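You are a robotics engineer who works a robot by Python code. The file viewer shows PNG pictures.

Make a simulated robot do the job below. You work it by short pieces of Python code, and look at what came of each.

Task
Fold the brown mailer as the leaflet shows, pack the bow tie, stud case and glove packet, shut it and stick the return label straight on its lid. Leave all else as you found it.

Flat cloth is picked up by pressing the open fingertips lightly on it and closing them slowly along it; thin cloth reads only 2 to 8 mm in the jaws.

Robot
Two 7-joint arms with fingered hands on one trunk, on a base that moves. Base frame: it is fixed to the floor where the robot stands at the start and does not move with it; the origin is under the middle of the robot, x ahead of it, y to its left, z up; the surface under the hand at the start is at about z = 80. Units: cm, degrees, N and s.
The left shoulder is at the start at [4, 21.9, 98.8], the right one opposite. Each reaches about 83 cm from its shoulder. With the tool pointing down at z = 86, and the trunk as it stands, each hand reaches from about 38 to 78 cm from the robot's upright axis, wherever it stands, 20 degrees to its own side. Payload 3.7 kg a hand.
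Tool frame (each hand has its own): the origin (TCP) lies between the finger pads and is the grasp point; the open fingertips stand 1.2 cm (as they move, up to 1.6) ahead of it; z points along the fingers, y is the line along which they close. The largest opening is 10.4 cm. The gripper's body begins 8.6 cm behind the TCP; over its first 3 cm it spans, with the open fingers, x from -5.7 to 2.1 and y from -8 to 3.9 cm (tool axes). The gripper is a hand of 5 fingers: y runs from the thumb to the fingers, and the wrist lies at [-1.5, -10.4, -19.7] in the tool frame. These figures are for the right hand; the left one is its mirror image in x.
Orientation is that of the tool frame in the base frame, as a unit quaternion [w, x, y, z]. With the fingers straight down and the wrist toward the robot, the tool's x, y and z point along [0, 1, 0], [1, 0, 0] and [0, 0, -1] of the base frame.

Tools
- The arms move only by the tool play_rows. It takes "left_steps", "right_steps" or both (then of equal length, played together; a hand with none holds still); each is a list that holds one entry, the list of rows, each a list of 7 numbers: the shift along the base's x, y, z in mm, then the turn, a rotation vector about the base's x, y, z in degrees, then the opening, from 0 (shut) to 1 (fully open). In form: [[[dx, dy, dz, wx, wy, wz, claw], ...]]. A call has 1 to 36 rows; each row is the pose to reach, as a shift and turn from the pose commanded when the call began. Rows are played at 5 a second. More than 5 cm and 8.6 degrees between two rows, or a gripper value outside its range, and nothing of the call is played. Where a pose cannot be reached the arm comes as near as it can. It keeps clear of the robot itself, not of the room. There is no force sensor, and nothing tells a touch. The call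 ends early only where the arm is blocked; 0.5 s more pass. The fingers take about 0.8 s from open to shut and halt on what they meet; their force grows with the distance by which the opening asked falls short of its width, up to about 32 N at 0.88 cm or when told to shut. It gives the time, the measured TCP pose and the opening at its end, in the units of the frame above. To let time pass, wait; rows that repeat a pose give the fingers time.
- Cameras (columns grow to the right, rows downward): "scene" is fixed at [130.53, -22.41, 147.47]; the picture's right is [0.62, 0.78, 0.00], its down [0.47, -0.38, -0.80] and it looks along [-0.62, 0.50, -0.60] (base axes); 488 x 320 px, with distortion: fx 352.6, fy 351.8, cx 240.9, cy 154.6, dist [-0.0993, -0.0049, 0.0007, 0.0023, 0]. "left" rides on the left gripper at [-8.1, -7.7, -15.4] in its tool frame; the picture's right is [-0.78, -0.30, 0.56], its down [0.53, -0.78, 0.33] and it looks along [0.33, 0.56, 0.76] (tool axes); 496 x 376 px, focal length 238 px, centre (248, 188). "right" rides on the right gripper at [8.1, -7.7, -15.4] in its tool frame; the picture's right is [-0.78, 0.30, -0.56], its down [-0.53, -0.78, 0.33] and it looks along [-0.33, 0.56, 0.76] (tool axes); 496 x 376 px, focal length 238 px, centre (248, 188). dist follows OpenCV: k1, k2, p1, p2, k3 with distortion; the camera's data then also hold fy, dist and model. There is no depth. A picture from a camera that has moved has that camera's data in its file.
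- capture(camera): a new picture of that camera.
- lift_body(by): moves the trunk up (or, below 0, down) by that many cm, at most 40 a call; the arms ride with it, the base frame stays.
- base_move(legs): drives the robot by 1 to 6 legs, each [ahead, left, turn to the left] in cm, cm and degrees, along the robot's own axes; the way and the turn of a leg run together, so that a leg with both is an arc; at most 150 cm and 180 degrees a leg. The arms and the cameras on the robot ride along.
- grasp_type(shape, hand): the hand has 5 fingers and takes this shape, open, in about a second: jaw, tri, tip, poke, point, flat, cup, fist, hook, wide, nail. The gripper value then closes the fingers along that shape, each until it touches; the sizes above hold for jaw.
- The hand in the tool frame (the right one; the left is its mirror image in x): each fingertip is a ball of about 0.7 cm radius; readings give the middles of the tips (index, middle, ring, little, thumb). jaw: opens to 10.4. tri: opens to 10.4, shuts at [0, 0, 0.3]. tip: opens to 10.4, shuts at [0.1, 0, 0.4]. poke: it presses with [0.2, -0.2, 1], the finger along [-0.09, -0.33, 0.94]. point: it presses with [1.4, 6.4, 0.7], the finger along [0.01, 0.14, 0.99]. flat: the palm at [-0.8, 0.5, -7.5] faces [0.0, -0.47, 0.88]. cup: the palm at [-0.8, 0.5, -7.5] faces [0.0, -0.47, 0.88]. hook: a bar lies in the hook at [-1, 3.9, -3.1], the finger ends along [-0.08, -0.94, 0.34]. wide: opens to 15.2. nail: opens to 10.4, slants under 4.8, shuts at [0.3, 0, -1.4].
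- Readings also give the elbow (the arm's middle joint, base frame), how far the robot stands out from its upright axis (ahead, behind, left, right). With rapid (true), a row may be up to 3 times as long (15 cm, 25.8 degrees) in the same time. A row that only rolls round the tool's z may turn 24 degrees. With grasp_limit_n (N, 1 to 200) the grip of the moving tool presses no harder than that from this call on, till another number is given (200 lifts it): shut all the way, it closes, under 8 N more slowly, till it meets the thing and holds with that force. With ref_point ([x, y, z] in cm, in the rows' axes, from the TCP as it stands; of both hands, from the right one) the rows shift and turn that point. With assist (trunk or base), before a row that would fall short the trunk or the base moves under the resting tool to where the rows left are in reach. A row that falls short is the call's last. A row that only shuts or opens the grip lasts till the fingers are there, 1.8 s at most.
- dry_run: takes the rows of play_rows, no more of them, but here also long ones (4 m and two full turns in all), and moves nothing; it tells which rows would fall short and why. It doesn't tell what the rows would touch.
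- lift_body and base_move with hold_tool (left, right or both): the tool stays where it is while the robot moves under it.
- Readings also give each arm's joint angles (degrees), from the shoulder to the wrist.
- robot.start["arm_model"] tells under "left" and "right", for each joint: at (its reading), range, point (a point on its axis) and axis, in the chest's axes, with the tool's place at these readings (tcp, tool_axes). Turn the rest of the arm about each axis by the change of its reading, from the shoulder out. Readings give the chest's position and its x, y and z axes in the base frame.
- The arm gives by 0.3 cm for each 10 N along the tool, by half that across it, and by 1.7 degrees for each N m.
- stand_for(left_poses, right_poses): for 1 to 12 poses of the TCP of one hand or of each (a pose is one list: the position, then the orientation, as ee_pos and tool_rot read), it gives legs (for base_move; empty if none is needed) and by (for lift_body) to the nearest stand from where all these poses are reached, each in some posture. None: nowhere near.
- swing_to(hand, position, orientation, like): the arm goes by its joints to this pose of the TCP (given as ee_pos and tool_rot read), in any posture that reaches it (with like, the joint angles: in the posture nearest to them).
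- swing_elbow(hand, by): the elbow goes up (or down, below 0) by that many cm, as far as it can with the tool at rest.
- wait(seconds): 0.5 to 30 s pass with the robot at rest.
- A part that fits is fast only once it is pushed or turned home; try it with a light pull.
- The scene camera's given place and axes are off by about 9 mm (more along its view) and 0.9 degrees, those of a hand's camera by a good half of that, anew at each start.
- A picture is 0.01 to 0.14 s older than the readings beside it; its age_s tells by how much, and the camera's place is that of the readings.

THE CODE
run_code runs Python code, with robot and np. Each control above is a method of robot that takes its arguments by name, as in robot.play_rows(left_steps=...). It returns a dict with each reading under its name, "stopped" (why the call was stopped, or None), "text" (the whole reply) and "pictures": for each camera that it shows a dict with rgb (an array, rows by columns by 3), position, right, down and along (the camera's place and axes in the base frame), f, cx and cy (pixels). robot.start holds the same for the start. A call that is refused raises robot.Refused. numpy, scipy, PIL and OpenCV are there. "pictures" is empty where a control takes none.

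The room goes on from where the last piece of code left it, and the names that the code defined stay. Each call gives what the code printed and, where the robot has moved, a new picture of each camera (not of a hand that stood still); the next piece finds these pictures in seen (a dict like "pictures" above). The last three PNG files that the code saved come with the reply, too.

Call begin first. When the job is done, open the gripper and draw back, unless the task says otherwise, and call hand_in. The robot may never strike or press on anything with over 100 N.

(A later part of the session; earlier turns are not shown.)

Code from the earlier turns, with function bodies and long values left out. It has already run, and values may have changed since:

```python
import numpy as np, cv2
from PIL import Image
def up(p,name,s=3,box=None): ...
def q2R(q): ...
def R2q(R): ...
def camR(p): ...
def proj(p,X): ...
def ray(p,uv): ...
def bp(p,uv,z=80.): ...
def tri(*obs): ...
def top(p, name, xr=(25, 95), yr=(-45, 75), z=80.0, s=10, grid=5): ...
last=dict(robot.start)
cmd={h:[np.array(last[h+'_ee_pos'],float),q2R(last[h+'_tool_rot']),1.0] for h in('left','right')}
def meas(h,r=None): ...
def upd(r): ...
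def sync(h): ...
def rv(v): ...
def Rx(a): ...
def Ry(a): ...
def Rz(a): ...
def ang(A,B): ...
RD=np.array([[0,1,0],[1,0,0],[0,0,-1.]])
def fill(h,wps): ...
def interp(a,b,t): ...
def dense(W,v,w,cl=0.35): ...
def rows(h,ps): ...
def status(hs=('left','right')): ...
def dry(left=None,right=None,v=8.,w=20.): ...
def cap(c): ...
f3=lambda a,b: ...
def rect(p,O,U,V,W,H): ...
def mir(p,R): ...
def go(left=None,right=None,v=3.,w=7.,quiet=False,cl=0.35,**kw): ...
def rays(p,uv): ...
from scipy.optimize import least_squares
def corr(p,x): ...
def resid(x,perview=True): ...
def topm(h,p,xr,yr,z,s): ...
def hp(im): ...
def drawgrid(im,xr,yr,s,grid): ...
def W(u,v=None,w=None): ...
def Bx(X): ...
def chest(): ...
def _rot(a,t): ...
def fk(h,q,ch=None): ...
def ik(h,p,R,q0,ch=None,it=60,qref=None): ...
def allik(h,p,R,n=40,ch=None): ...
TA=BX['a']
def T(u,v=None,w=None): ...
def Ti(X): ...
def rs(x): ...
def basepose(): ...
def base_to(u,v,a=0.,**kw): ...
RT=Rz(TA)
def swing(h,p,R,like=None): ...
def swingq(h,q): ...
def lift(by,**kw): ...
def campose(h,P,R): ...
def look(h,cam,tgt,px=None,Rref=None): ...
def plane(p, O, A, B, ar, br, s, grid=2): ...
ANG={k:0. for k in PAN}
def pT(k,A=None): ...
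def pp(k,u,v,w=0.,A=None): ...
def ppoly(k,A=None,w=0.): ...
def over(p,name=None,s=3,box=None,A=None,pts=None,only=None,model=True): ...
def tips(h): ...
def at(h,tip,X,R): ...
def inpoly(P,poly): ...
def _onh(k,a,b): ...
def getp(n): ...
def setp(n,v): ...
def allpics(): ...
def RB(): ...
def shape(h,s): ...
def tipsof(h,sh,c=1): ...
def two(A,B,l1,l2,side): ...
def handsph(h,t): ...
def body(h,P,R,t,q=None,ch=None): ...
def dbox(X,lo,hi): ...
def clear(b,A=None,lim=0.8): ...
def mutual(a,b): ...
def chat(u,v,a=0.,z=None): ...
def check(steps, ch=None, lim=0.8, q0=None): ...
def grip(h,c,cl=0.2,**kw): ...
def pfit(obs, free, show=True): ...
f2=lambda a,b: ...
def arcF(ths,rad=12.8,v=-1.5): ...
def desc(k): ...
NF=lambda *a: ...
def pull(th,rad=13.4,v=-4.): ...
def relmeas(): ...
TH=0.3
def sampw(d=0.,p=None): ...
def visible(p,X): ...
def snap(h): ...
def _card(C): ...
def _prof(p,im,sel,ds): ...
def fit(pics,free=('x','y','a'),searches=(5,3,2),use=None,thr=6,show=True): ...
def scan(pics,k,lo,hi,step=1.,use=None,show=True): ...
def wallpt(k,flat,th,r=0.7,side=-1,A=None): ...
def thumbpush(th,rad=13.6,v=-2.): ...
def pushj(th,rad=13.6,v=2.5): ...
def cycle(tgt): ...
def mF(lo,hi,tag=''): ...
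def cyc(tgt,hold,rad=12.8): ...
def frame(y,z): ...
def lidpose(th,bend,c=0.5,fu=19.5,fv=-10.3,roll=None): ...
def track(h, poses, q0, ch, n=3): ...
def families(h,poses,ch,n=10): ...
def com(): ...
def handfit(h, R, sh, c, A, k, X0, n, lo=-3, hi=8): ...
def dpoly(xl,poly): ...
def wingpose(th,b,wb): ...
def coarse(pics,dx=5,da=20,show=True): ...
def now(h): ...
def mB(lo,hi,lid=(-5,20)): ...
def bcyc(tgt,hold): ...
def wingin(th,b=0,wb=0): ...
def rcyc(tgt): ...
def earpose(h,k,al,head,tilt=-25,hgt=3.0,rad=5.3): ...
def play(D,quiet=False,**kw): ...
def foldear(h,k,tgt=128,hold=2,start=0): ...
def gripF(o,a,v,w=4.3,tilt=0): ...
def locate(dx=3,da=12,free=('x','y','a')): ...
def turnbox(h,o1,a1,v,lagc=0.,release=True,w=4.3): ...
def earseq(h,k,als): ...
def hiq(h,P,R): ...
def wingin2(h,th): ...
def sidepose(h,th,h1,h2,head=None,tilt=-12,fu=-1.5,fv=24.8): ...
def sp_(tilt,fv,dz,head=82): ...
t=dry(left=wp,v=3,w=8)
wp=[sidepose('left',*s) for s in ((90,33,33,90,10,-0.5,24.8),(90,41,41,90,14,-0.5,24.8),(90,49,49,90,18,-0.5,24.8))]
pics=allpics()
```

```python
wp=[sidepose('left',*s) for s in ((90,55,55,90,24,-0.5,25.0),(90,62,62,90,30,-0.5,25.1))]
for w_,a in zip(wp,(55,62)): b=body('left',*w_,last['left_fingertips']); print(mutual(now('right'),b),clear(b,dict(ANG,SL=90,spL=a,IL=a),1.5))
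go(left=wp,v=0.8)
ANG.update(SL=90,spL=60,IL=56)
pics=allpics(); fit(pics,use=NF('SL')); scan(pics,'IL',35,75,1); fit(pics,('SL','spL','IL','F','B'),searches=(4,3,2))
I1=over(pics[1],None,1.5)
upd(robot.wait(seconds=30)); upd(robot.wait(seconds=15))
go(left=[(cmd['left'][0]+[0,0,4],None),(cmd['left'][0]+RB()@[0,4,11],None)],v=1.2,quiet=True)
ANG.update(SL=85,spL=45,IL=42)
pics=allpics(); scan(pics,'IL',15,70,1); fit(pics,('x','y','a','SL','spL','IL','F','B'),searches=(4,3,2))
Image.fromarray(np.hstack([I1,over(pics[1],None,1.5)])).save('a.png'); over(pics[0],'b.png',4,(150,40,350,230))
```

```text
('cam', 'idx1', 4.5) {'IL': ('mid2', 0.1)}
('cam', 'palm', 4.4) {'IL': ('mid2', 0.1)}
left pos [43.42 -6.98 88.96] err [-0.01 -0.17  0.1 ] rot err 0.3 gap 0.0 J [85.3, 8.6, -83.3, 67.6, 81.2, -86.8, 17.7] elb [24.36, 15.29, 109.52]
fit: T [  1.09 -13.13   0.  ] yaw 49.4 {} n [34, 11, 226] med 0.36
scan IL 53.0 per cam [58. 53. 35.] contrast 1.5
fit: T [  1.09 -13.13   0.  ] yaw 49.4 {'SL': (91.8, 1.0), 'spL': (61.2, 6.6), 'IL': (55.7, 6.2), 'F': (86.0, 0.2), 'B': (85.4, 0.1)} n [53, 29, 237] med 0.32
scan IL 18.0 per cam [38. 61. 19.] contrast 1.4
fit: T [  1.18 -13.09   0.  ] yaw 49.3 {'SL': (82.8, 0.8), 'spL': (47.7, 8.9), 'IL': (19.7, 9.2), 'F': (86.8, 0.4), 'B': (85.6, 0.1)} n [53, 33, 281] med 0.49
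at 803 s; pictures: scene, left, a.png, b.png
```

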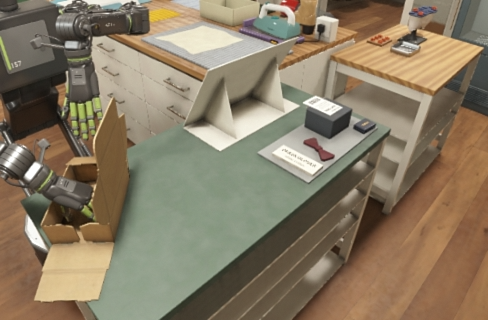

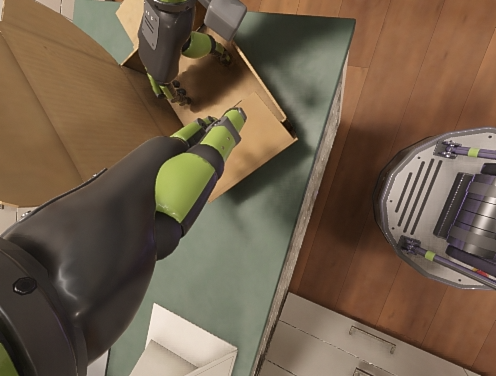

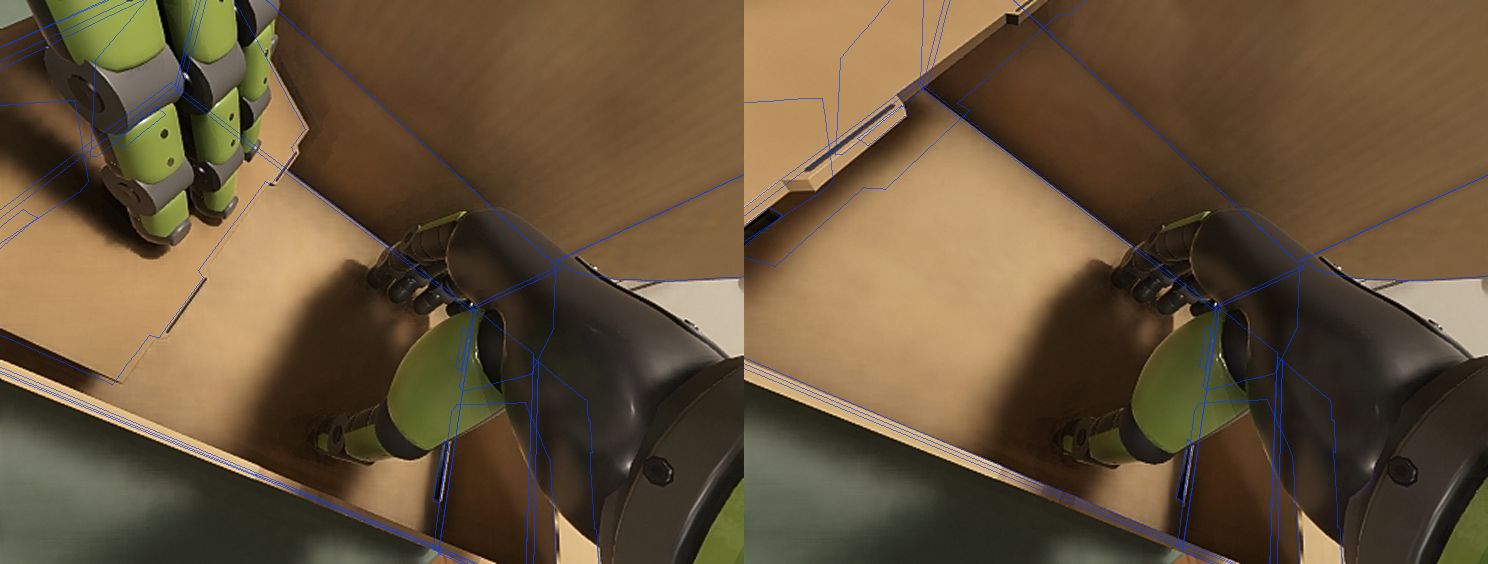

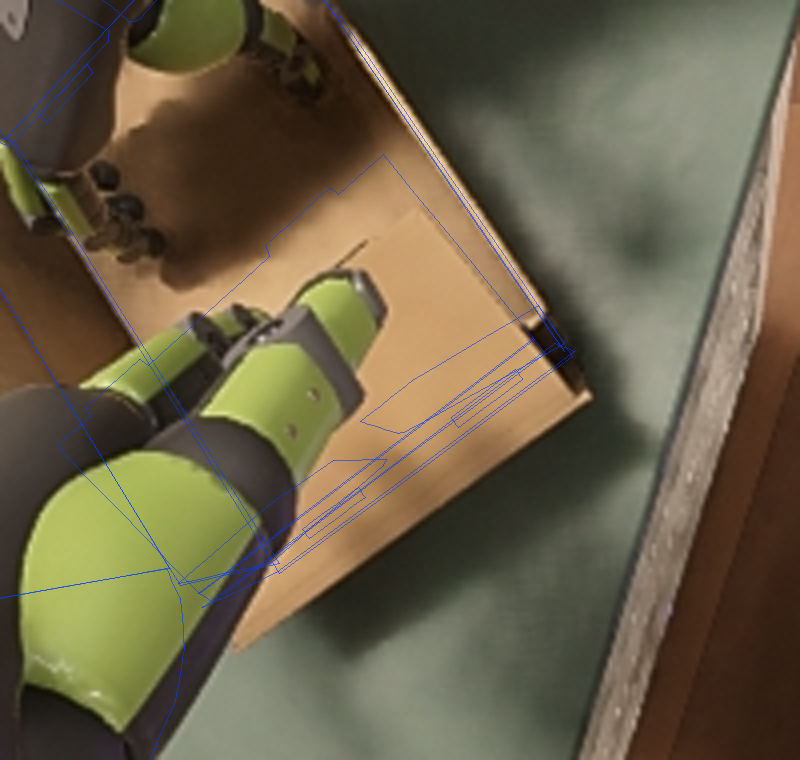

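```python
g4=lambda a,b:((a-1.5)/4+150,(b-1.5)/4+40); g15=lambda a,b:((a-744-.25)/1.5,(b-.25)/1.5)
ANG.update(SL=72,spL=40,IL=40)
def pfit2(obs,free,tie=None):
    def rs(x):
        for n,v in zip(free,x): setp(n,v)
        if tie: ANG[tie[0]]=ANG[tie[1]]
        return np.concatenate([proj(p,pp(k,*f)[None])[0]-np.array(px) for p,k,f,px in obs])
    s=least_squares(rs,[getp(n) for n in free]); print({n:round(float(getp(n)),1) for n in free},s.fun.round(1))
pfit2([(pics[0],'SL',(-7.65,18.85,-0.3),g4(592,398)),(pics[0],'SL',(7.65,18.85,-0.3),g4(234,652)),(pics[0],'IL',(-6.95,26.45,-0.3),g4(420,208)),(pics[1],'IL',(-2.7,26.75,0),g15(906,117)),(pics[1],'IL',(-5.2,26.75,0),g15(815,192))],('SL','IL'),('spL','IL'))
fit(pics,('SL','IL'),searches=(3,2))
def jawtips(c): return tipsof('right','jaw',c)
def rollpose(h,th,phi,rho=5.2,wth=None,uc=None,sq=0.,tmax=25):
    # fingers on the inner flap at rho from its hinge, thumb on the outer wall; returns P,R,claw
    g=1 if h=='left' else -1; sd='L' if g>0 else 'R'; A=dict(ANG); A.update({'S'+sd:th,'sp'+sd:phi/2,'I'+sd:phi/2})
    Fp=Bx(pp('I'+sd,0,g*(19.55+rho),-TH-0.7,A)); Tp=Bx(pp('S'+sd,0,g*(11.85+wth),-TH-0.7,A))
    d=Fp-Tp; L=np.linalg.norm(d)-sq; tilt=-np.degrees(np.arctan2(d[2],abs(d[1]))); c=np.clip((L-1.35)/10.4,0,1)
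    R=RB()@Rz(-g*90)@Ry(tilt)@RD; mid=W((Fp+Tp)/2+[uc if uc is not None else -1.0,0,0])
    return mid-R@[0,0,0.35],R,float(c),tilt
seq=[(75,85,5.2,5.6),(88,90,5.2,5.6),(90,110,5.2,5.2),(90,130,5.2,4.6),(90,150,5.0,3.8),(90,165,4.6,3.3),(90,180,4.4,2.9)]
for s in seq:
    P,R,c,tl_=rollpose('left',*s); b=body('left',P,R,tipsof('left','jaw',c),hiq('left',P,R))
    print(s,round(c,2),round(tl_),clear(b,dict(ANG,SL=s[0],spL=s[1]/2,IL=s[1]/2),0.6),mutual(now('right'),b),hiq('left',P,R).round())
```

```text
{'SL': 70.4, 'IL': 44.8} [-0.9 -1.6 -0.1 -1.2 -0.1 -1.7 -1.   1.  -0.2 -0.6]
fit: T [  1.18 -13.09   0.  ] yaw 49.3 {'SL': (70.9, 0.9), 'IL': (43.4, 2.1)} n [55, 56, 278] med 0.47
(75, 85, 5.2, 5.6) 0.56 -42 {'SL': ('th2', 0.1), 'IL': ('idx2', 0.0)} ('cam', 'idx1', 6.1) [ 40.  29. -55. 104.  15. -29.  34.]
(88, 90, 5.2, 5.6) 0.55 -25 {'SL': ('th2', 0.0), 'IL': ('idx2', 0.0)} ('cam', 'idx1', 4.9) [ 64.  29. -76.  98.  33. -40.  41.]
(90, 110, 5.2, 5.2) 0.52 -10 {'SL': ('th2', -0.0), 'IL': ('mid2', -0.0)} ('cam', 'palm', 4.2) [ 77.  23. -86.  89.  53. -46.  35.]
(90, 130, 5.2, 4.6) 0.45 0 {'SL': ('th2', -0.0), 'spL': ('th2', 0.5), 'IL': ('mid2', -0.0)} ('cam', 'palm', 4.4) [ 81.  18. -89.  80.  65. -52.  28.]
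(90, 150, 5.0, 3.8) 0.33 6 {'SL': ('th2', -0.1), 'spL': ('th2', 0.5), 'IL': ('mid2', -0.1)} ('cam', 'palm', 4.9) [ 82.  15. -90.  75.  71. -57.  24.]
(90, 165, 4.6, 3.3) 0.21 7 {'SL': ('th2', -0.1), 'IL': ('mid2', -0.1)} ('cam', 'palm', 5.3) [ 81.  15. -90.  76.  70. -57.  24.]
(90, 180, 4.4, 2.9) 0.1 7 {'eFL': ('idx2', -0.5), 'eBL': ('ring2', -0.1), 'SL': ('th2', -0.1), 'IL': ('mid2', -0.1)} ('cam', 'palm', 5.7) [ 81.  16. -91.  78.  70. -57.  25.]
at 803 s; pictures: none, as the robot has not moved
```

```python
ANG.update(SL=71,spL=46,IL=45)
go(left=[(cmd['left'][0]+RB()@[0,4,3],None)],quiet=True)
shape('left','jaw'); grip('left',0.8)
def rp(h,*s,dc=0.,**k):
    P,R,c,_=rollpose(h,*s,**k); return (P,R,float(np.clip(c+dc,0,1)))
P,R,c=rp('left',73,88,5.2,5.4); R=RB()@Rz(-90)@Ry(-30)@RD; P=P+RB()@[0,0.3,0.9]
b=body('left',P,R,tipsof('left','jaw',0.8)); print(clear(b,lim=2))
go(left=[(P+[0,0,7],R,0.8),(P,R,0.8)],v=2,quiet=True)
wp=[rp('left',*s) for s in ((78,95,5.2,5.4),(85,100,5.2,5.4),(91,108,5.2,5.2),(91,120,5.2,4.9),(91,130,5.2,4.6),(91,140,5.1,4.2),(91,150,5.0,3.8))]
go(left=wp,v=0.7,w=4,cl=0.06,grasp_limit_n=30)
print(Bx(tips('left')).round(2).tolist())
ANG.update(SL=90,spL=75,IL=75); pics=allpics(); fit(pics,use=NF('SL')); scan(pics[1:2],'IL',45,95,1); fit(pics,('SL','IL','F','B'),searches=(3,2))
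over(pics[0],'a.png',4,(150,80,380,300),model=False); over(pics[1],'b.png',3,(0,0,250,250))
```

```text
{'SL': ('th2', 1.4), 'spL': ('th2', 1.4), 'IL': ('mid2', 0.5)}
left pos [48.87 -9.51 84.3 ] err [-0.02 -0.05  0.19] rot err 0.1 gap 3.35 J [78.3, 13.5, -84.4, 74.0, 67.5, -61.4, 21.8] elb [23.19, 17.88, 106.14]
[[-1.7, 7.85, 3.15], [0.07, 7.78, 3.21], [1.61, 8.15, 3.7], [3.21, 7.76, 4.8], [-1.14, 12.19, 3.93]]
fit: T [  1.85 -13.8    0.  ] yaw 50.3 {} n [77, 11, 229] med 0.46
scan IL 80.0 per cam [80.] contrast 3.1
fit: T [  1.85 -13.8    0.  ] yaw 50.3 {'SL': (90.4, 1.2), 'IL': (80.0, 0.3), 'F': (86.9, 0.2), 'B': (85.9, 0.1)} n [104, 20, 241] med 0.50
at 815 s; pictures: scene, left, a.png, b.png
```

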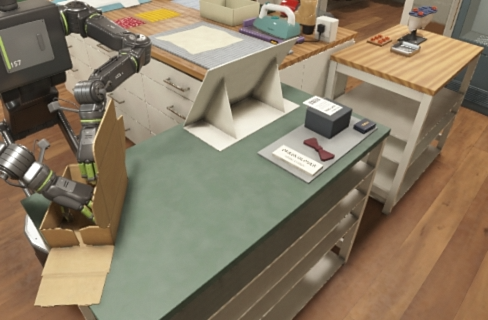

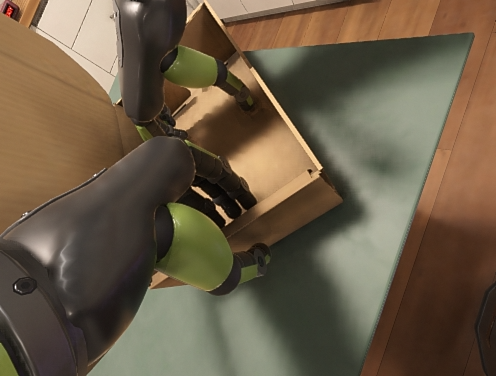

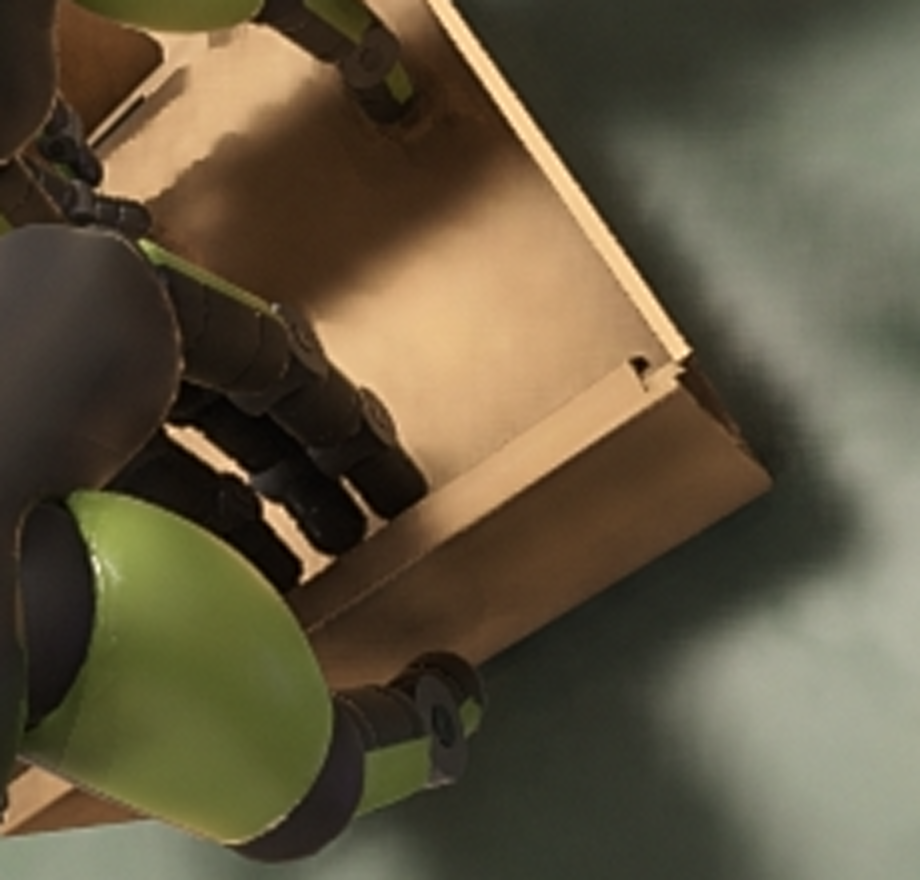

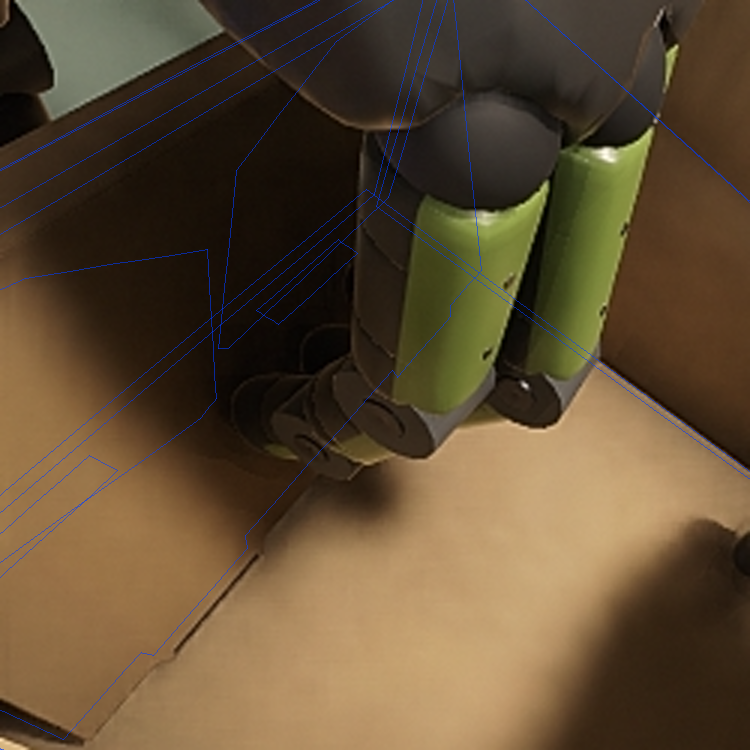

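```python
wp=[rp('left',*s) for s in ((90,160,4.9,3.5),(90,168,4.7,3.2),(90,175,4.6,3.0),(90,180,4.6,2.8))]
go(left=wp,v=0.5,w=4,cl=0.04)
print(Bx(tips('left')).round(2).tolist())
p1=snap('right')
grip('left',0,cl=0.04); print(last['left_finger_gap'],Bx(tips('left')).round(2).tolist())
ANG.update(SL=90,spL=90,IL=90); pics=allpics(); fit(pics,use=NF('SL'))
Image.fromarray(np.hstack([over(p,None,3,(0,0,250,250),model=False) for p in(p1,pics[1])])).save('b.png')
over(pics[0],'a.png',4,(150,80,380,300),model=False)
```

```text
left pos [48.77 -9.8  83.74] err [ 0.23 -0.23  0.54] rot err 0.8 gap 2.45 J [79.0, 12.1, -86.0, 72.3, 68.4, -62.0, 22.8] elb [23.88, 17.15, 106.39]
[[-1.71, 9.18, 2.65], [0.12, 9.16, 2.57], [1.76, 9.18, 3.04], [3.26, 9.18, 4.26], [-1.07, 12.64, 3.34]]
2.16 [[-1.61, 9.31, 2.54], [0.11, 9.16, 2.48], [1.69, 9.25, 3.05], [3.27, 9.24, 4.14], [-0.94, 12.59, 3.19]]
fit: T [  1.85 -13.8    0.  ] yaw 50.3 {} n [70, 24, 232] med 0.50
at 818 s; pictures: scene, left, b.png, a.png
```

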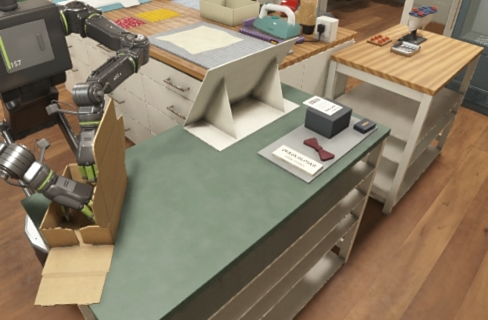

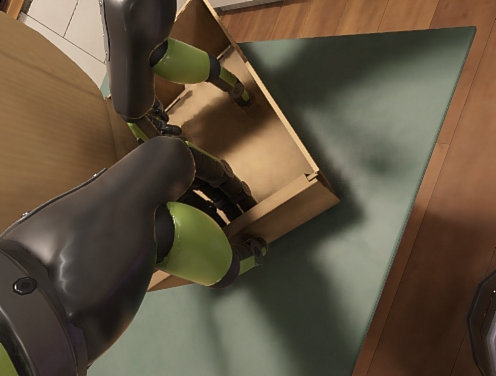

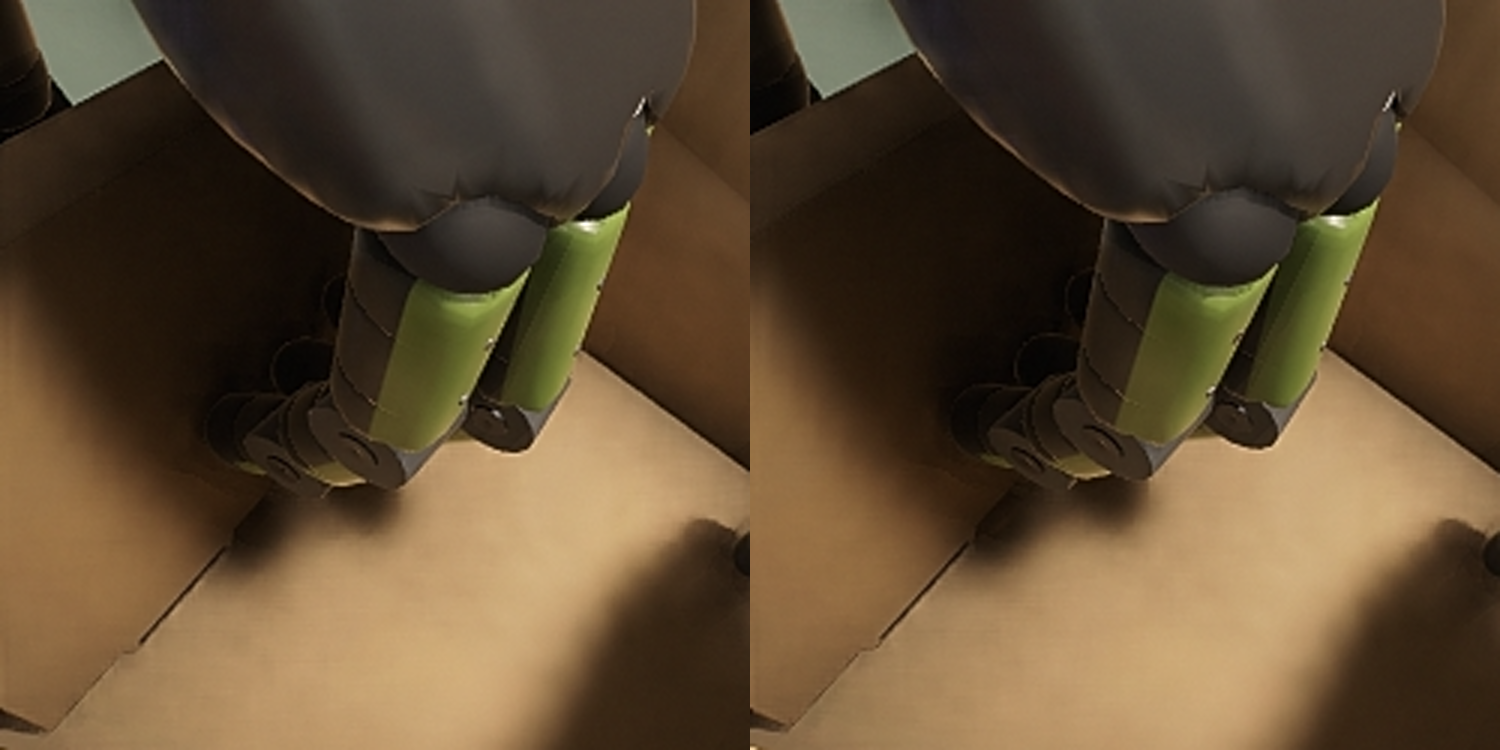

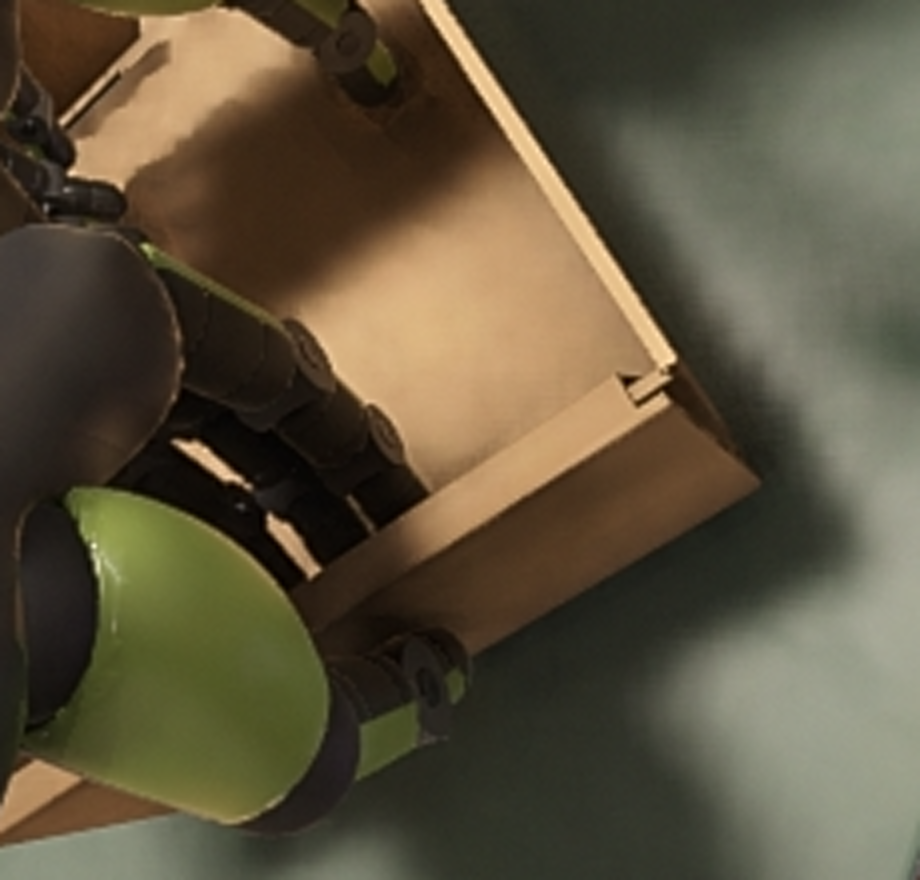

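```python
for dz in (0.5,0.4):
    go(left=[(cmd['left'][0]+[0,0,dz],None,0),(cmd['left'][0]+[0,0,dz],None,0)],v=0.3,grasp_limit_n=200); print(Bx(tips('left')).round(2).tolist())
    if last['left_finger_gap']<1.4: break
pics=allpics()
Image.fromarray(np.hstack([over(pics[1],None,3,(0,0,250,250),model=False),over(pics[0],None,3,(150,50,400,300),model=False)])).save('b.png')
```

```text
left pos [48.53 -9.52 83.65] err [-0.01  0.05 -0.05] rot err 0.2 gap 1.49 J [79.0, 12.4, -86.0, 72.8, 68.6, -62.6, 23.0] elb [23.49, 17.21, 106.53]
[[-1.62, 10.22, 2.76], [-0.01, 10.2, 2.85], [1.74, 10.06, 3.19], [3.35, 9.88, 4.27], [-1.05, 12.04, 3.36]]
left pos [48.59 -9.62 83.93] err [ 0.05 -0.05 -0.17] rot err 0.3 gap 1.14 J [79.2, 12.5, -85.8, 73.1, 68.8, -62.9, 22.8] elb [23.69, 17.37, 106.59]
[[-1.05, 10.13, 2.95], [0.07, 10.11, 3.01], [1.83, 10.0, 3.44], [3.32, 10.0, 4.58], [-0.96, 12.03, 3.62]]
at 820 s; pictures: scene, left, b.png
```

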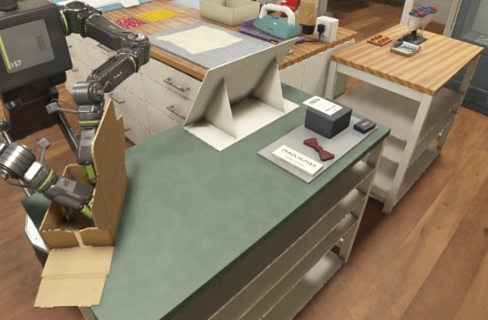

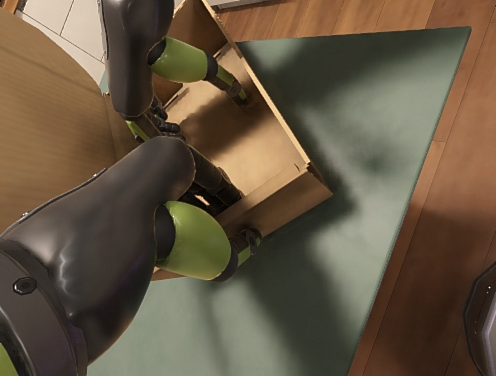

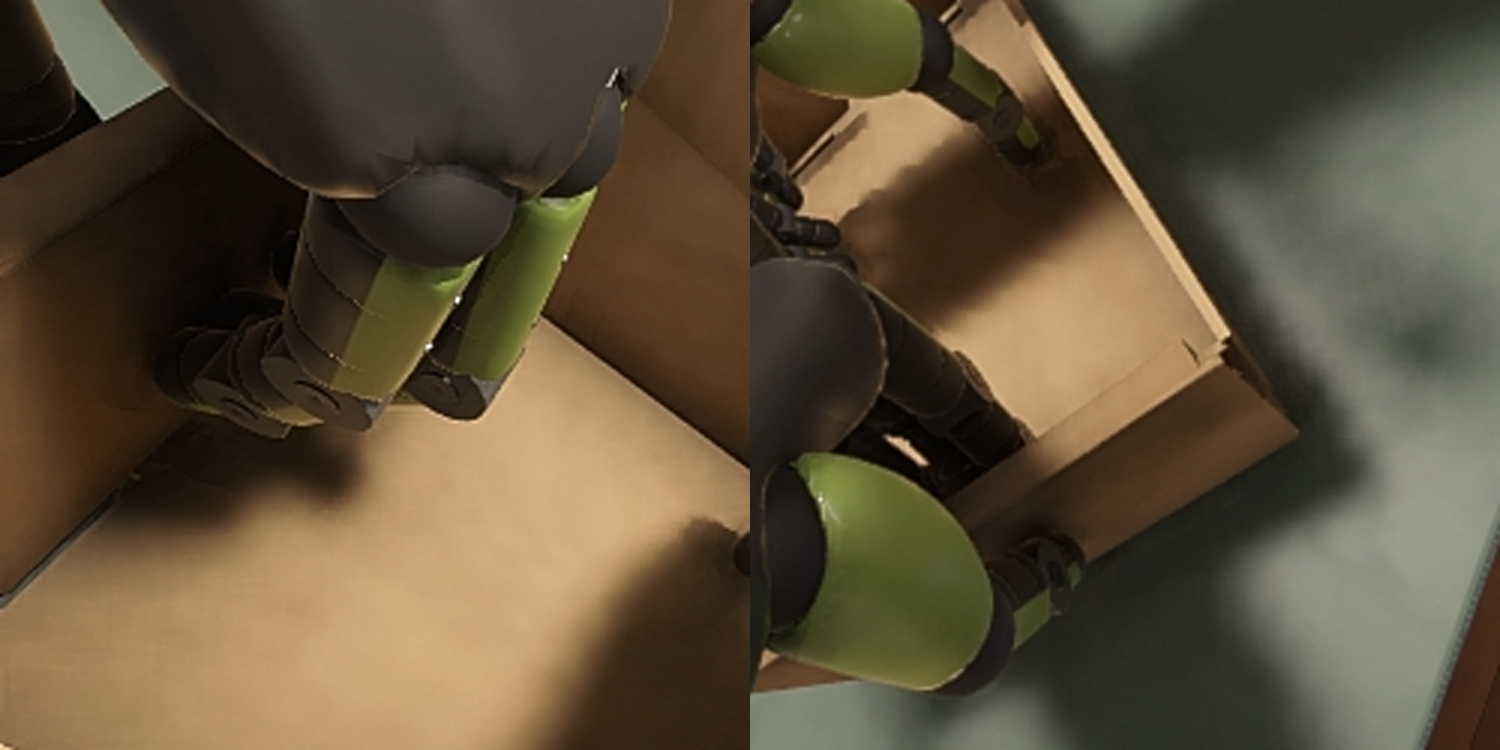

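```python
go(left=[(cmd['left'][0]+[0,0,-0.8],None,0)],v=0.3); upd(robot.wait(seconds=2))
grip('left',0.4,cl=0.05)
pics=allpics(); I=over(pics[1],None,3,(0,0,250,250),model=False)
go(left=[(cmd['left'][0]+[0,0,11],None)],quiet=True)
pics=allpics(); fit(pics,use=NF('SL')); fit(pics,('x','y','a','SL','IL','F','B'),searches=(3,2))
Image.fromarray(np.hstack([I,over(pics[1],None,3,(0,0,250,250),model=False)])).save('a.png'); over(pics[0],'b.png',4,(180,40,380,240))
```

```text
left pos [48.78 -9.41 83.7 ] err [0.24 0.16 0.4 ] rot err 0.4 gap 1.12 J [78.8, 12.5, -85.8, 72.7, 68.2, -62.4, 22.9] elb [23.46, 17.24, 106.25]
fit: T [  1.9  -13.78   0.  ] yaw 50.1 {} n [61, 29, 237] med 0.50
fit: T [  1.9  -13.78   0.  ] yaw 50.1 {'SL': (90.0, 3.3), 'IL': (90.0, 1.7), 'F': (86.9, 0.5), 'B': (85.9, 0.2)} n [70, 32, 255] med 0.50
at 828 s; pictures: scene, left, a.png, b.png
```

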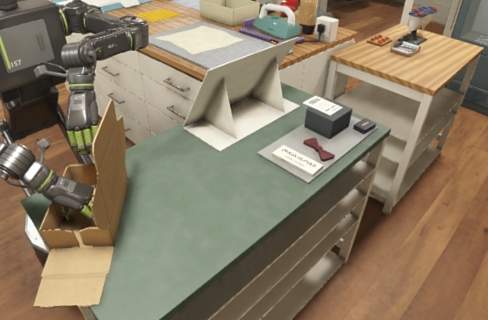

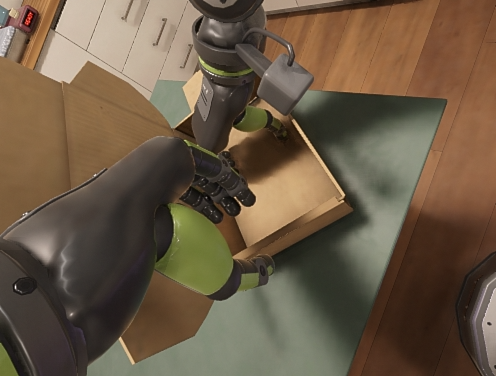

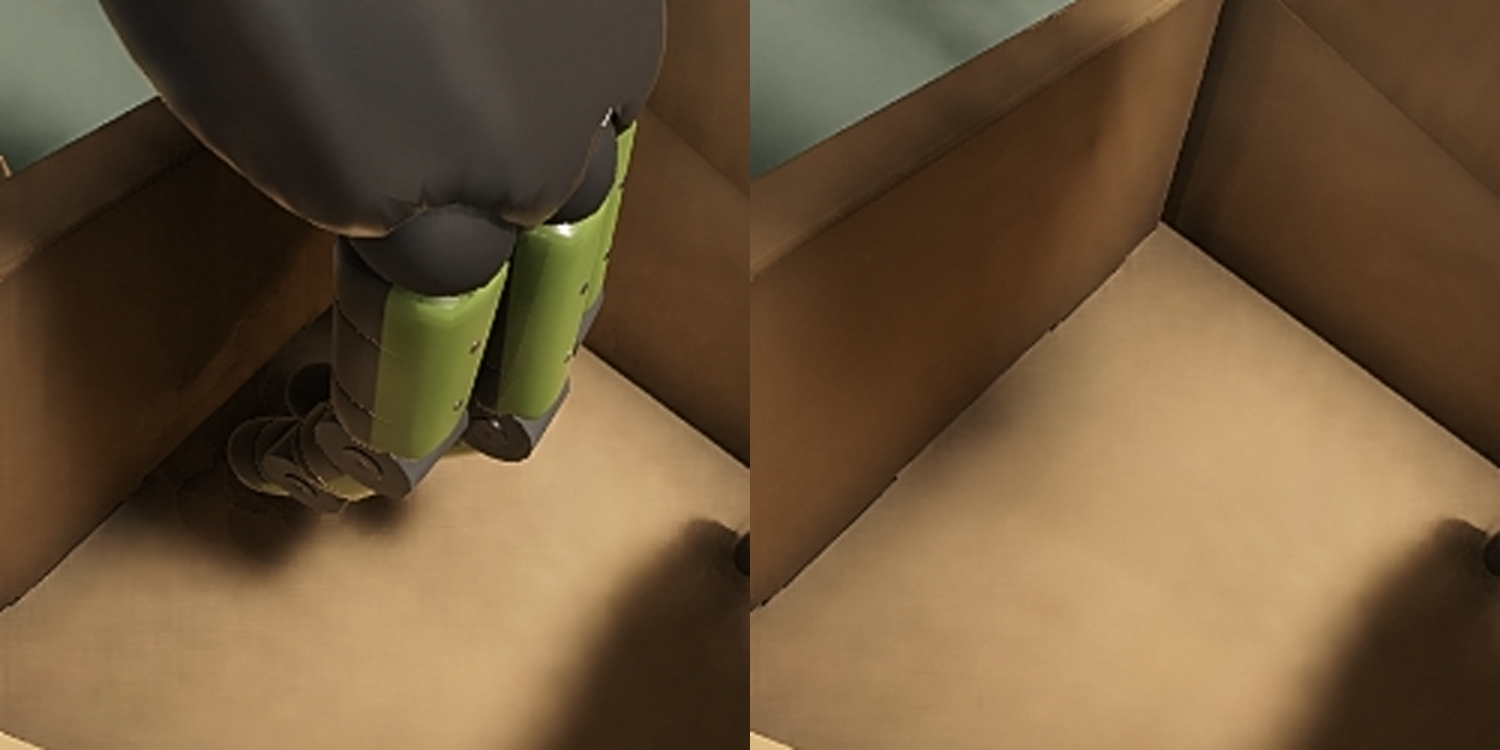

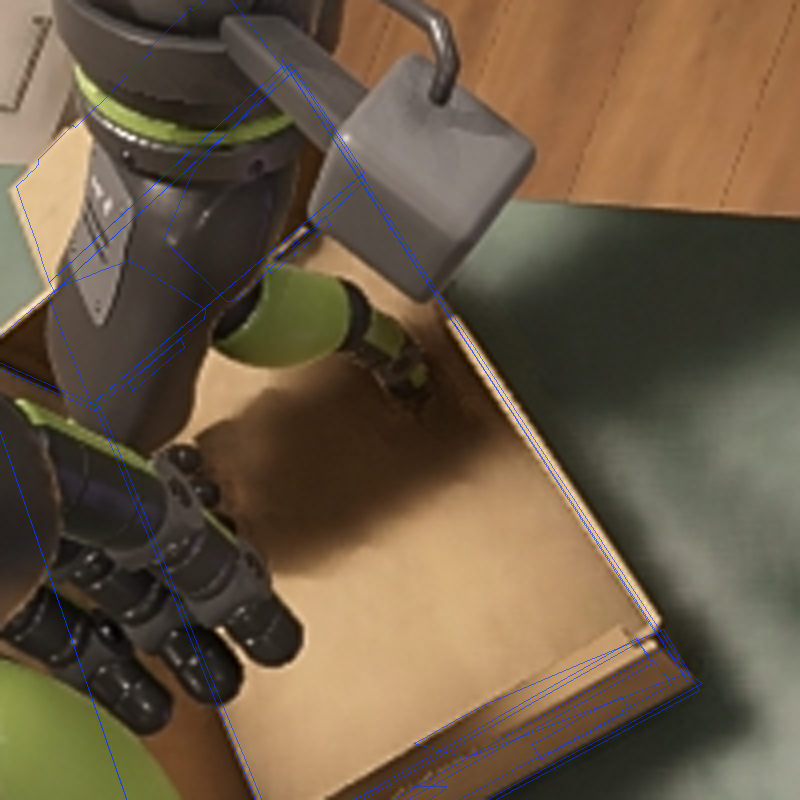

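```python
ANG.update(SL=90,spL=90,IL=90,eFL=90,eBL=90)
go(left=[(cmd['left'][0]+RB()@[-2,6,6],None),(T(-22,14,26),RT@Rz(-20)@Ry(-10)@RD)],quiet=True)
go(right=[(cmd['right'][0]+[0,0,13],None)],v=2,quiet=True); sync('right')
pics=locate(2,6,('x','y','a','F','B'))
pics=turnbox('right',T(1,-11,0),TA-3,-4.0,lagc=0)
over(pics[2],'a.png',3,(0,60,250,320))
```

```text
fit: T [  1.14 -13.4    0.  ] yaw 50.6 {'F': (89.1, 0.3), 'B': (86.2, 0.1)} n [172, 86, 187] med 0.41
gap 0.56
fit: T [  1.03 -12.81   0.  ] yaw -6.2 {} n [156, 95, 131] med 0.55
at 847 s; pictures: scene, right, left, a.png
```

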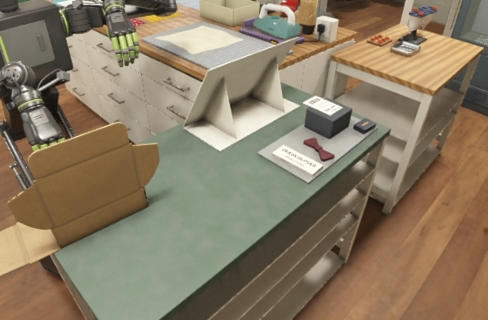

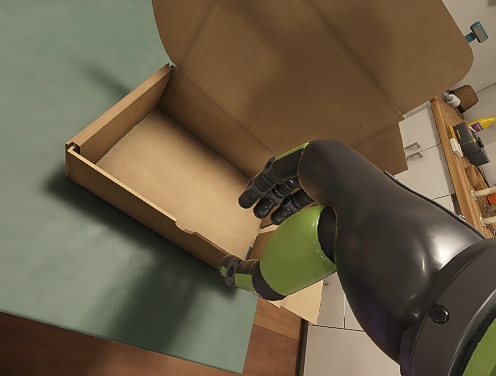

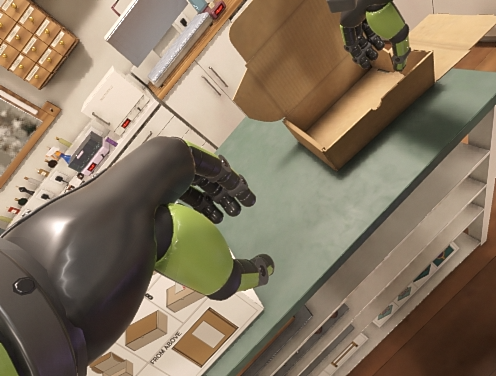

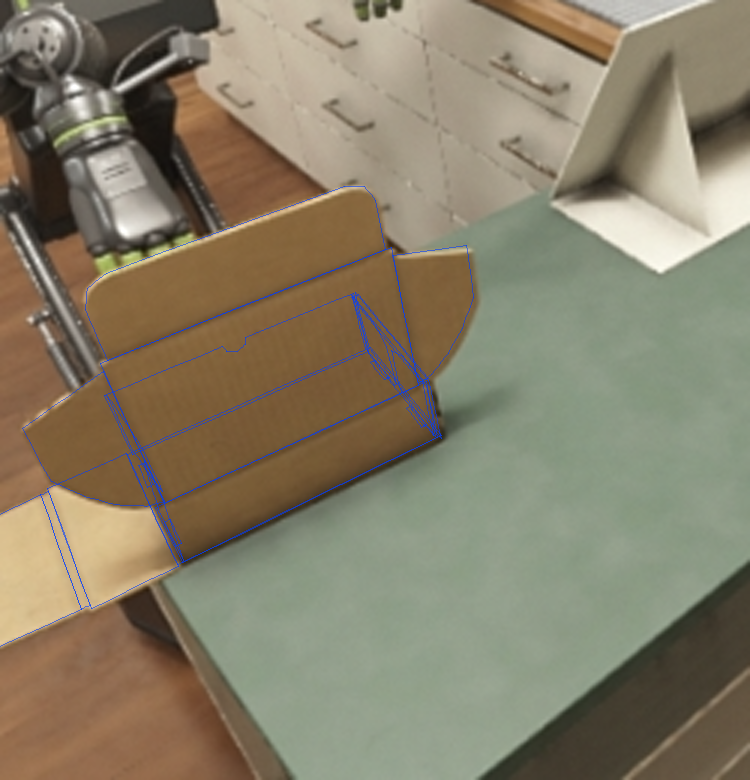

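```python
go(right=[(cmd['right'][0]+[0,0,8],None),(T(-22,-30,26),RT@Rz(20)@Ry(-10)@RD)],quiet=True)
base_to(-63.8,-21)
pics=locate(2,6,('x','y','a','F','B'))
pics=turnbox('left',T(1,-11.7,0),TA-50,4.0,lagc=-7)
fit(pics,('x','y','a','F','B','lid','eFR','eBR'))
over(pics[1],'a.png',2)
```

```text
base [-63.4 -20.8   0. ] 0.2 None {}
fit: T [  1.37 -12.91   0.  ] yaw -7.0 {'F': (82.8, 0.4), 'B': (86.6, 0.3)} n [234, 243, 125] med 0.47
gap 0.59
fit: T [  1.   -12.11   0.  ] yaw -53.7 {} n [143, 258, 148] med 0.51
fit: T [  0.91 -12.06   0.  ] yaw -53.4 {'F': (85.9, 0.4), 'B': (87.9, 0.5), 'lid': (-1.2, 0.7), 'eFR': (92.2, 0.5), 'eBR': (96.0, 0.4)} n [134, 271, 148] med 0.42
at 866 s; pictures: scene, right, left, a.png
```

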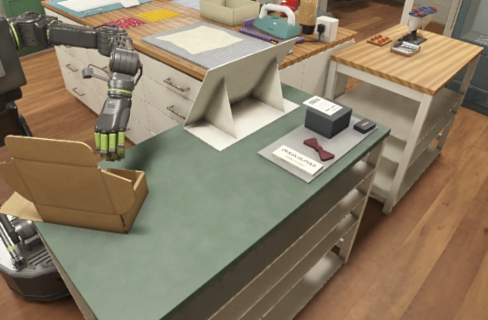

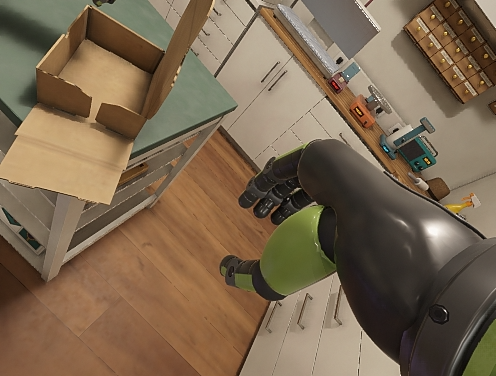

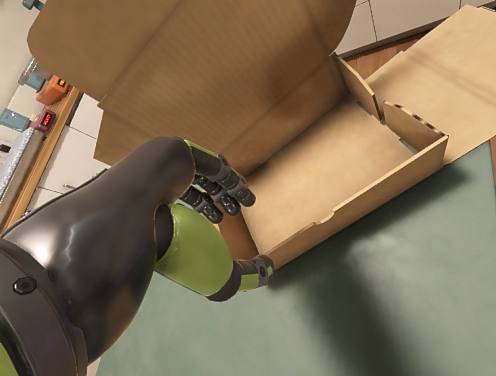

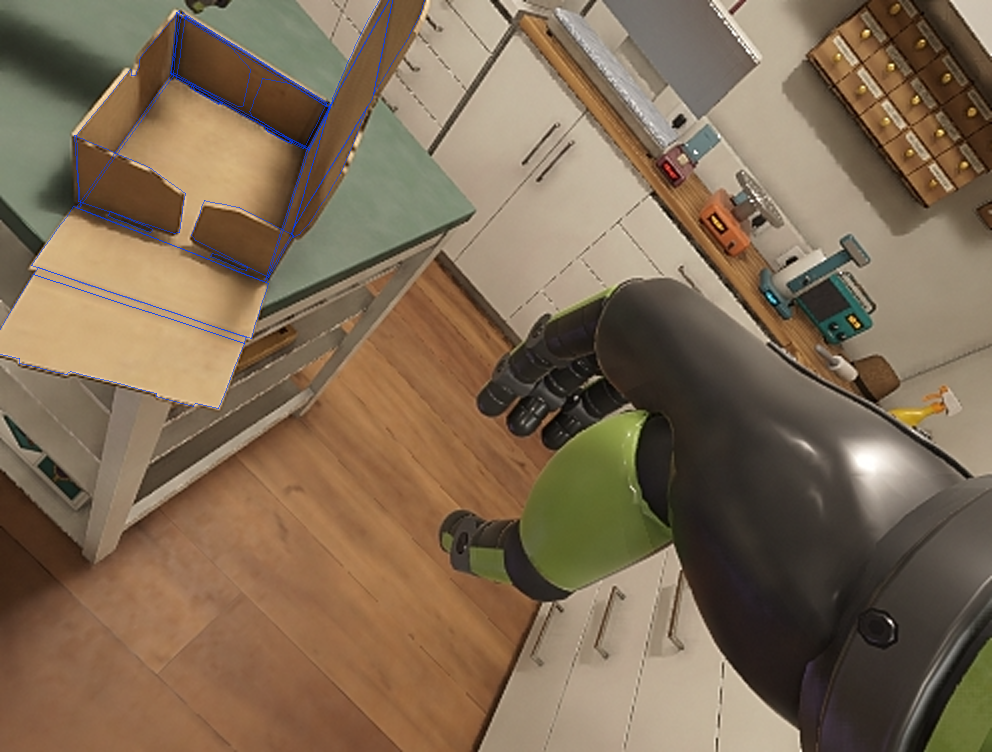

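```python
fit(pics,('wR',),searches=(3,2))
shape('right','flat'); grip('left',0.72)
RH=RB()@Ry(-0.5)@RD; PH=W(-0.6,3.4,1.1)
print(last['left_fingertips'],clear(body('left',PH,RH,last['left_fingertips']),lim=2))
def sp_(tilt,fv,dz,head=82):
    s=sidepose('right',0,0,0,head,tilt,-3,fv); return (s[0]+[0,0,dz],s[1])
wp=[sp_(35,26,12),sp_(30,28.2,3),sp_(15,28.2,-1.3),sp_(-12,28.0,-1.8),sp_(-12,24.8,-1.5)]
for w_ in wp: print(clear(body('right',*w_,last['right_fingertips']),lim=1.5))
t=dry(right=wp,v=3,w=8); print(t[:200]); t2=dry(left=[(PH+[0,0,14],RH),(PH,RH)]); print(t2[:100])
if t.startswith('every') and t2.startswith('every'):
    go(left=[(PH+[0,0,14],RH)],quiet=True); go(left=[(PH+[0,0,1.5],RH)],v=2.5,quiet=True); go(left=[(PH+[0,0,-0.6],RH)],v=0.7)
    go(right=wp,v=2.5); print(Bx(tips('right')).round(1).tolist())
```

```text
fit: T [  0.91 -12.06   0.  ] yaw -53.4 {'wR': (2.4, 0.4)} n [142, 269, 148] med 0.50
[[-0.66, 4.41, 0.41], [1.06, 4.43, 0.34], [2.82, 4.51, 0.03], [4.28, 4.59, -1.37], [0.09, -4.46, 0.3]] {'base': ('idx2', 0.1), 'F': ('th1', 1.3), 'B': ('mid1', 1.0), 'lid': ('mid1', 1.7), 'table': ('idx2', 0.2)}
{}
{}
{'IR': ('mid2', 1.4)}
{}
{'IR': ('idx2', -0.3)}
every row is in reach
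right fingertips at the last pose, as now bent (base frame): [[35.4, -27.0, 78.2], [37.6, -28.2, 77.9], [38.2, -30.5, 78.1], [37.6, -33.7, 78.9], [30.3, -27.3, 79.6]]
every row is in reach
left fingertips at the last pose, as now bent (base frame): [[62.4, -13.7, 81.
left pos [ 59.95 -10.33  81.39] err [0.33 0.03 0.49] rot err 0.3 gap 7.28 J [75.0, 17.6, -75.1, 39.6, 96.9, -54.7, -41.0] elb [24.52, 3.3, 103.93]
right pos [ 28.83 -33.27  73.91] err [-0.27  0.12  0.14] rot err 0.4 gap 9.6 J [47.1, 46.7, -100.5, 130.9, -9.0, -64.1, 79.0] elb [21.45, -71.22, 97.38]
[[-5.5, -25.6, -2.0], [-3.3, -24.9, -2.4], [-1.3, -26.1, -2.2], [0.6, -28.8, -1.4], [-9.1, -29.4, -0.8]]
at 878 s; pictures: scene, right, left
```

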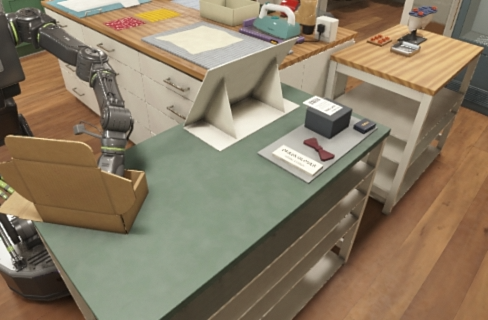

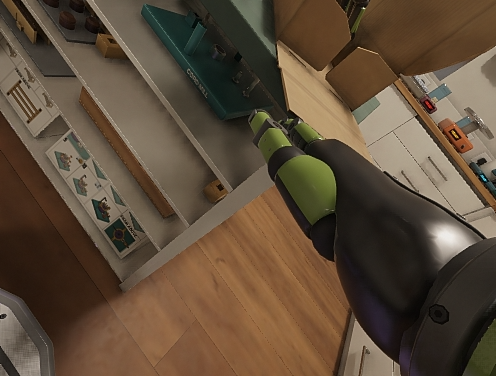

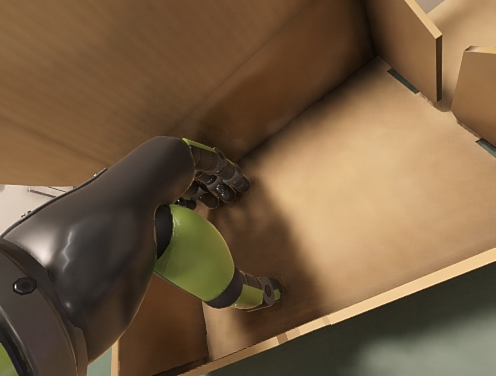

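```python
wp=[sidepose('right',*s) for s in ((0,0,0,82,-12,-3,24.8),(8,2,2,83,-11,-3,24.3),(18,4,4,84,-10,-2.6,23.8),(30,5,5,85,-8,-2.2,23.5),(42,6,6,86,-5,-2,23.5),(55,6,6,88,-3,-1.5,23.5),(68,6,6,90,-2,-1,23.8),(80,6,6,90,0,-0.7,24.2),(90,8,8,90,0,-0.5,24.6),(90,17,17,90,3,-0.5,24.8),(90,25,25,90,6,-0.5,24.8))]
t=dry(right=wp,v=3,w=8); print(t[:100])
assert t.startswith('every')
go(right=wp,v=1.4)
ANG.update(SR=90,spR=24,IR=22)
pics=allpics(); fit(pics,use=NF('SR')); fit(pics,('SR','IR','F','B'),searches=(6,4,3,2))
Image.fromarray(np.hstack([over(pics[0],None,3,(246,0,496,250)),over(pics[1],None,3,(130,0,380,250))])).save('a.png')
```

```text
every row is in reach
right fingertips at the last pose, as now bent (base frame): [[49.1, -17.4, 92
right pos [ 42.71 -25.03  91.28] err [-0.28  0.16  0.13] rot err 0.2 gap 9.6 J [84.3, 27.7, -86.2, 103.8, 64.6, -68.6, 43.0] elb [32.52, -60.84, 111.05]
fit: T [  0.74 -12.17   0.  ] yaw -53.2 {} n [35, 85, 115] med 0.46
fit: T [  0.74 -12.17   0.  ] yaw -53.2 {'SR': (94.9, 0.7), 'IR': (12.3, 1.3), 'F': (85.8, 0.1), 'B': (87.7, 0.1)} n [37, 108, 125] med 0.36
at 884 s; pictures: scene, right, a.png
```

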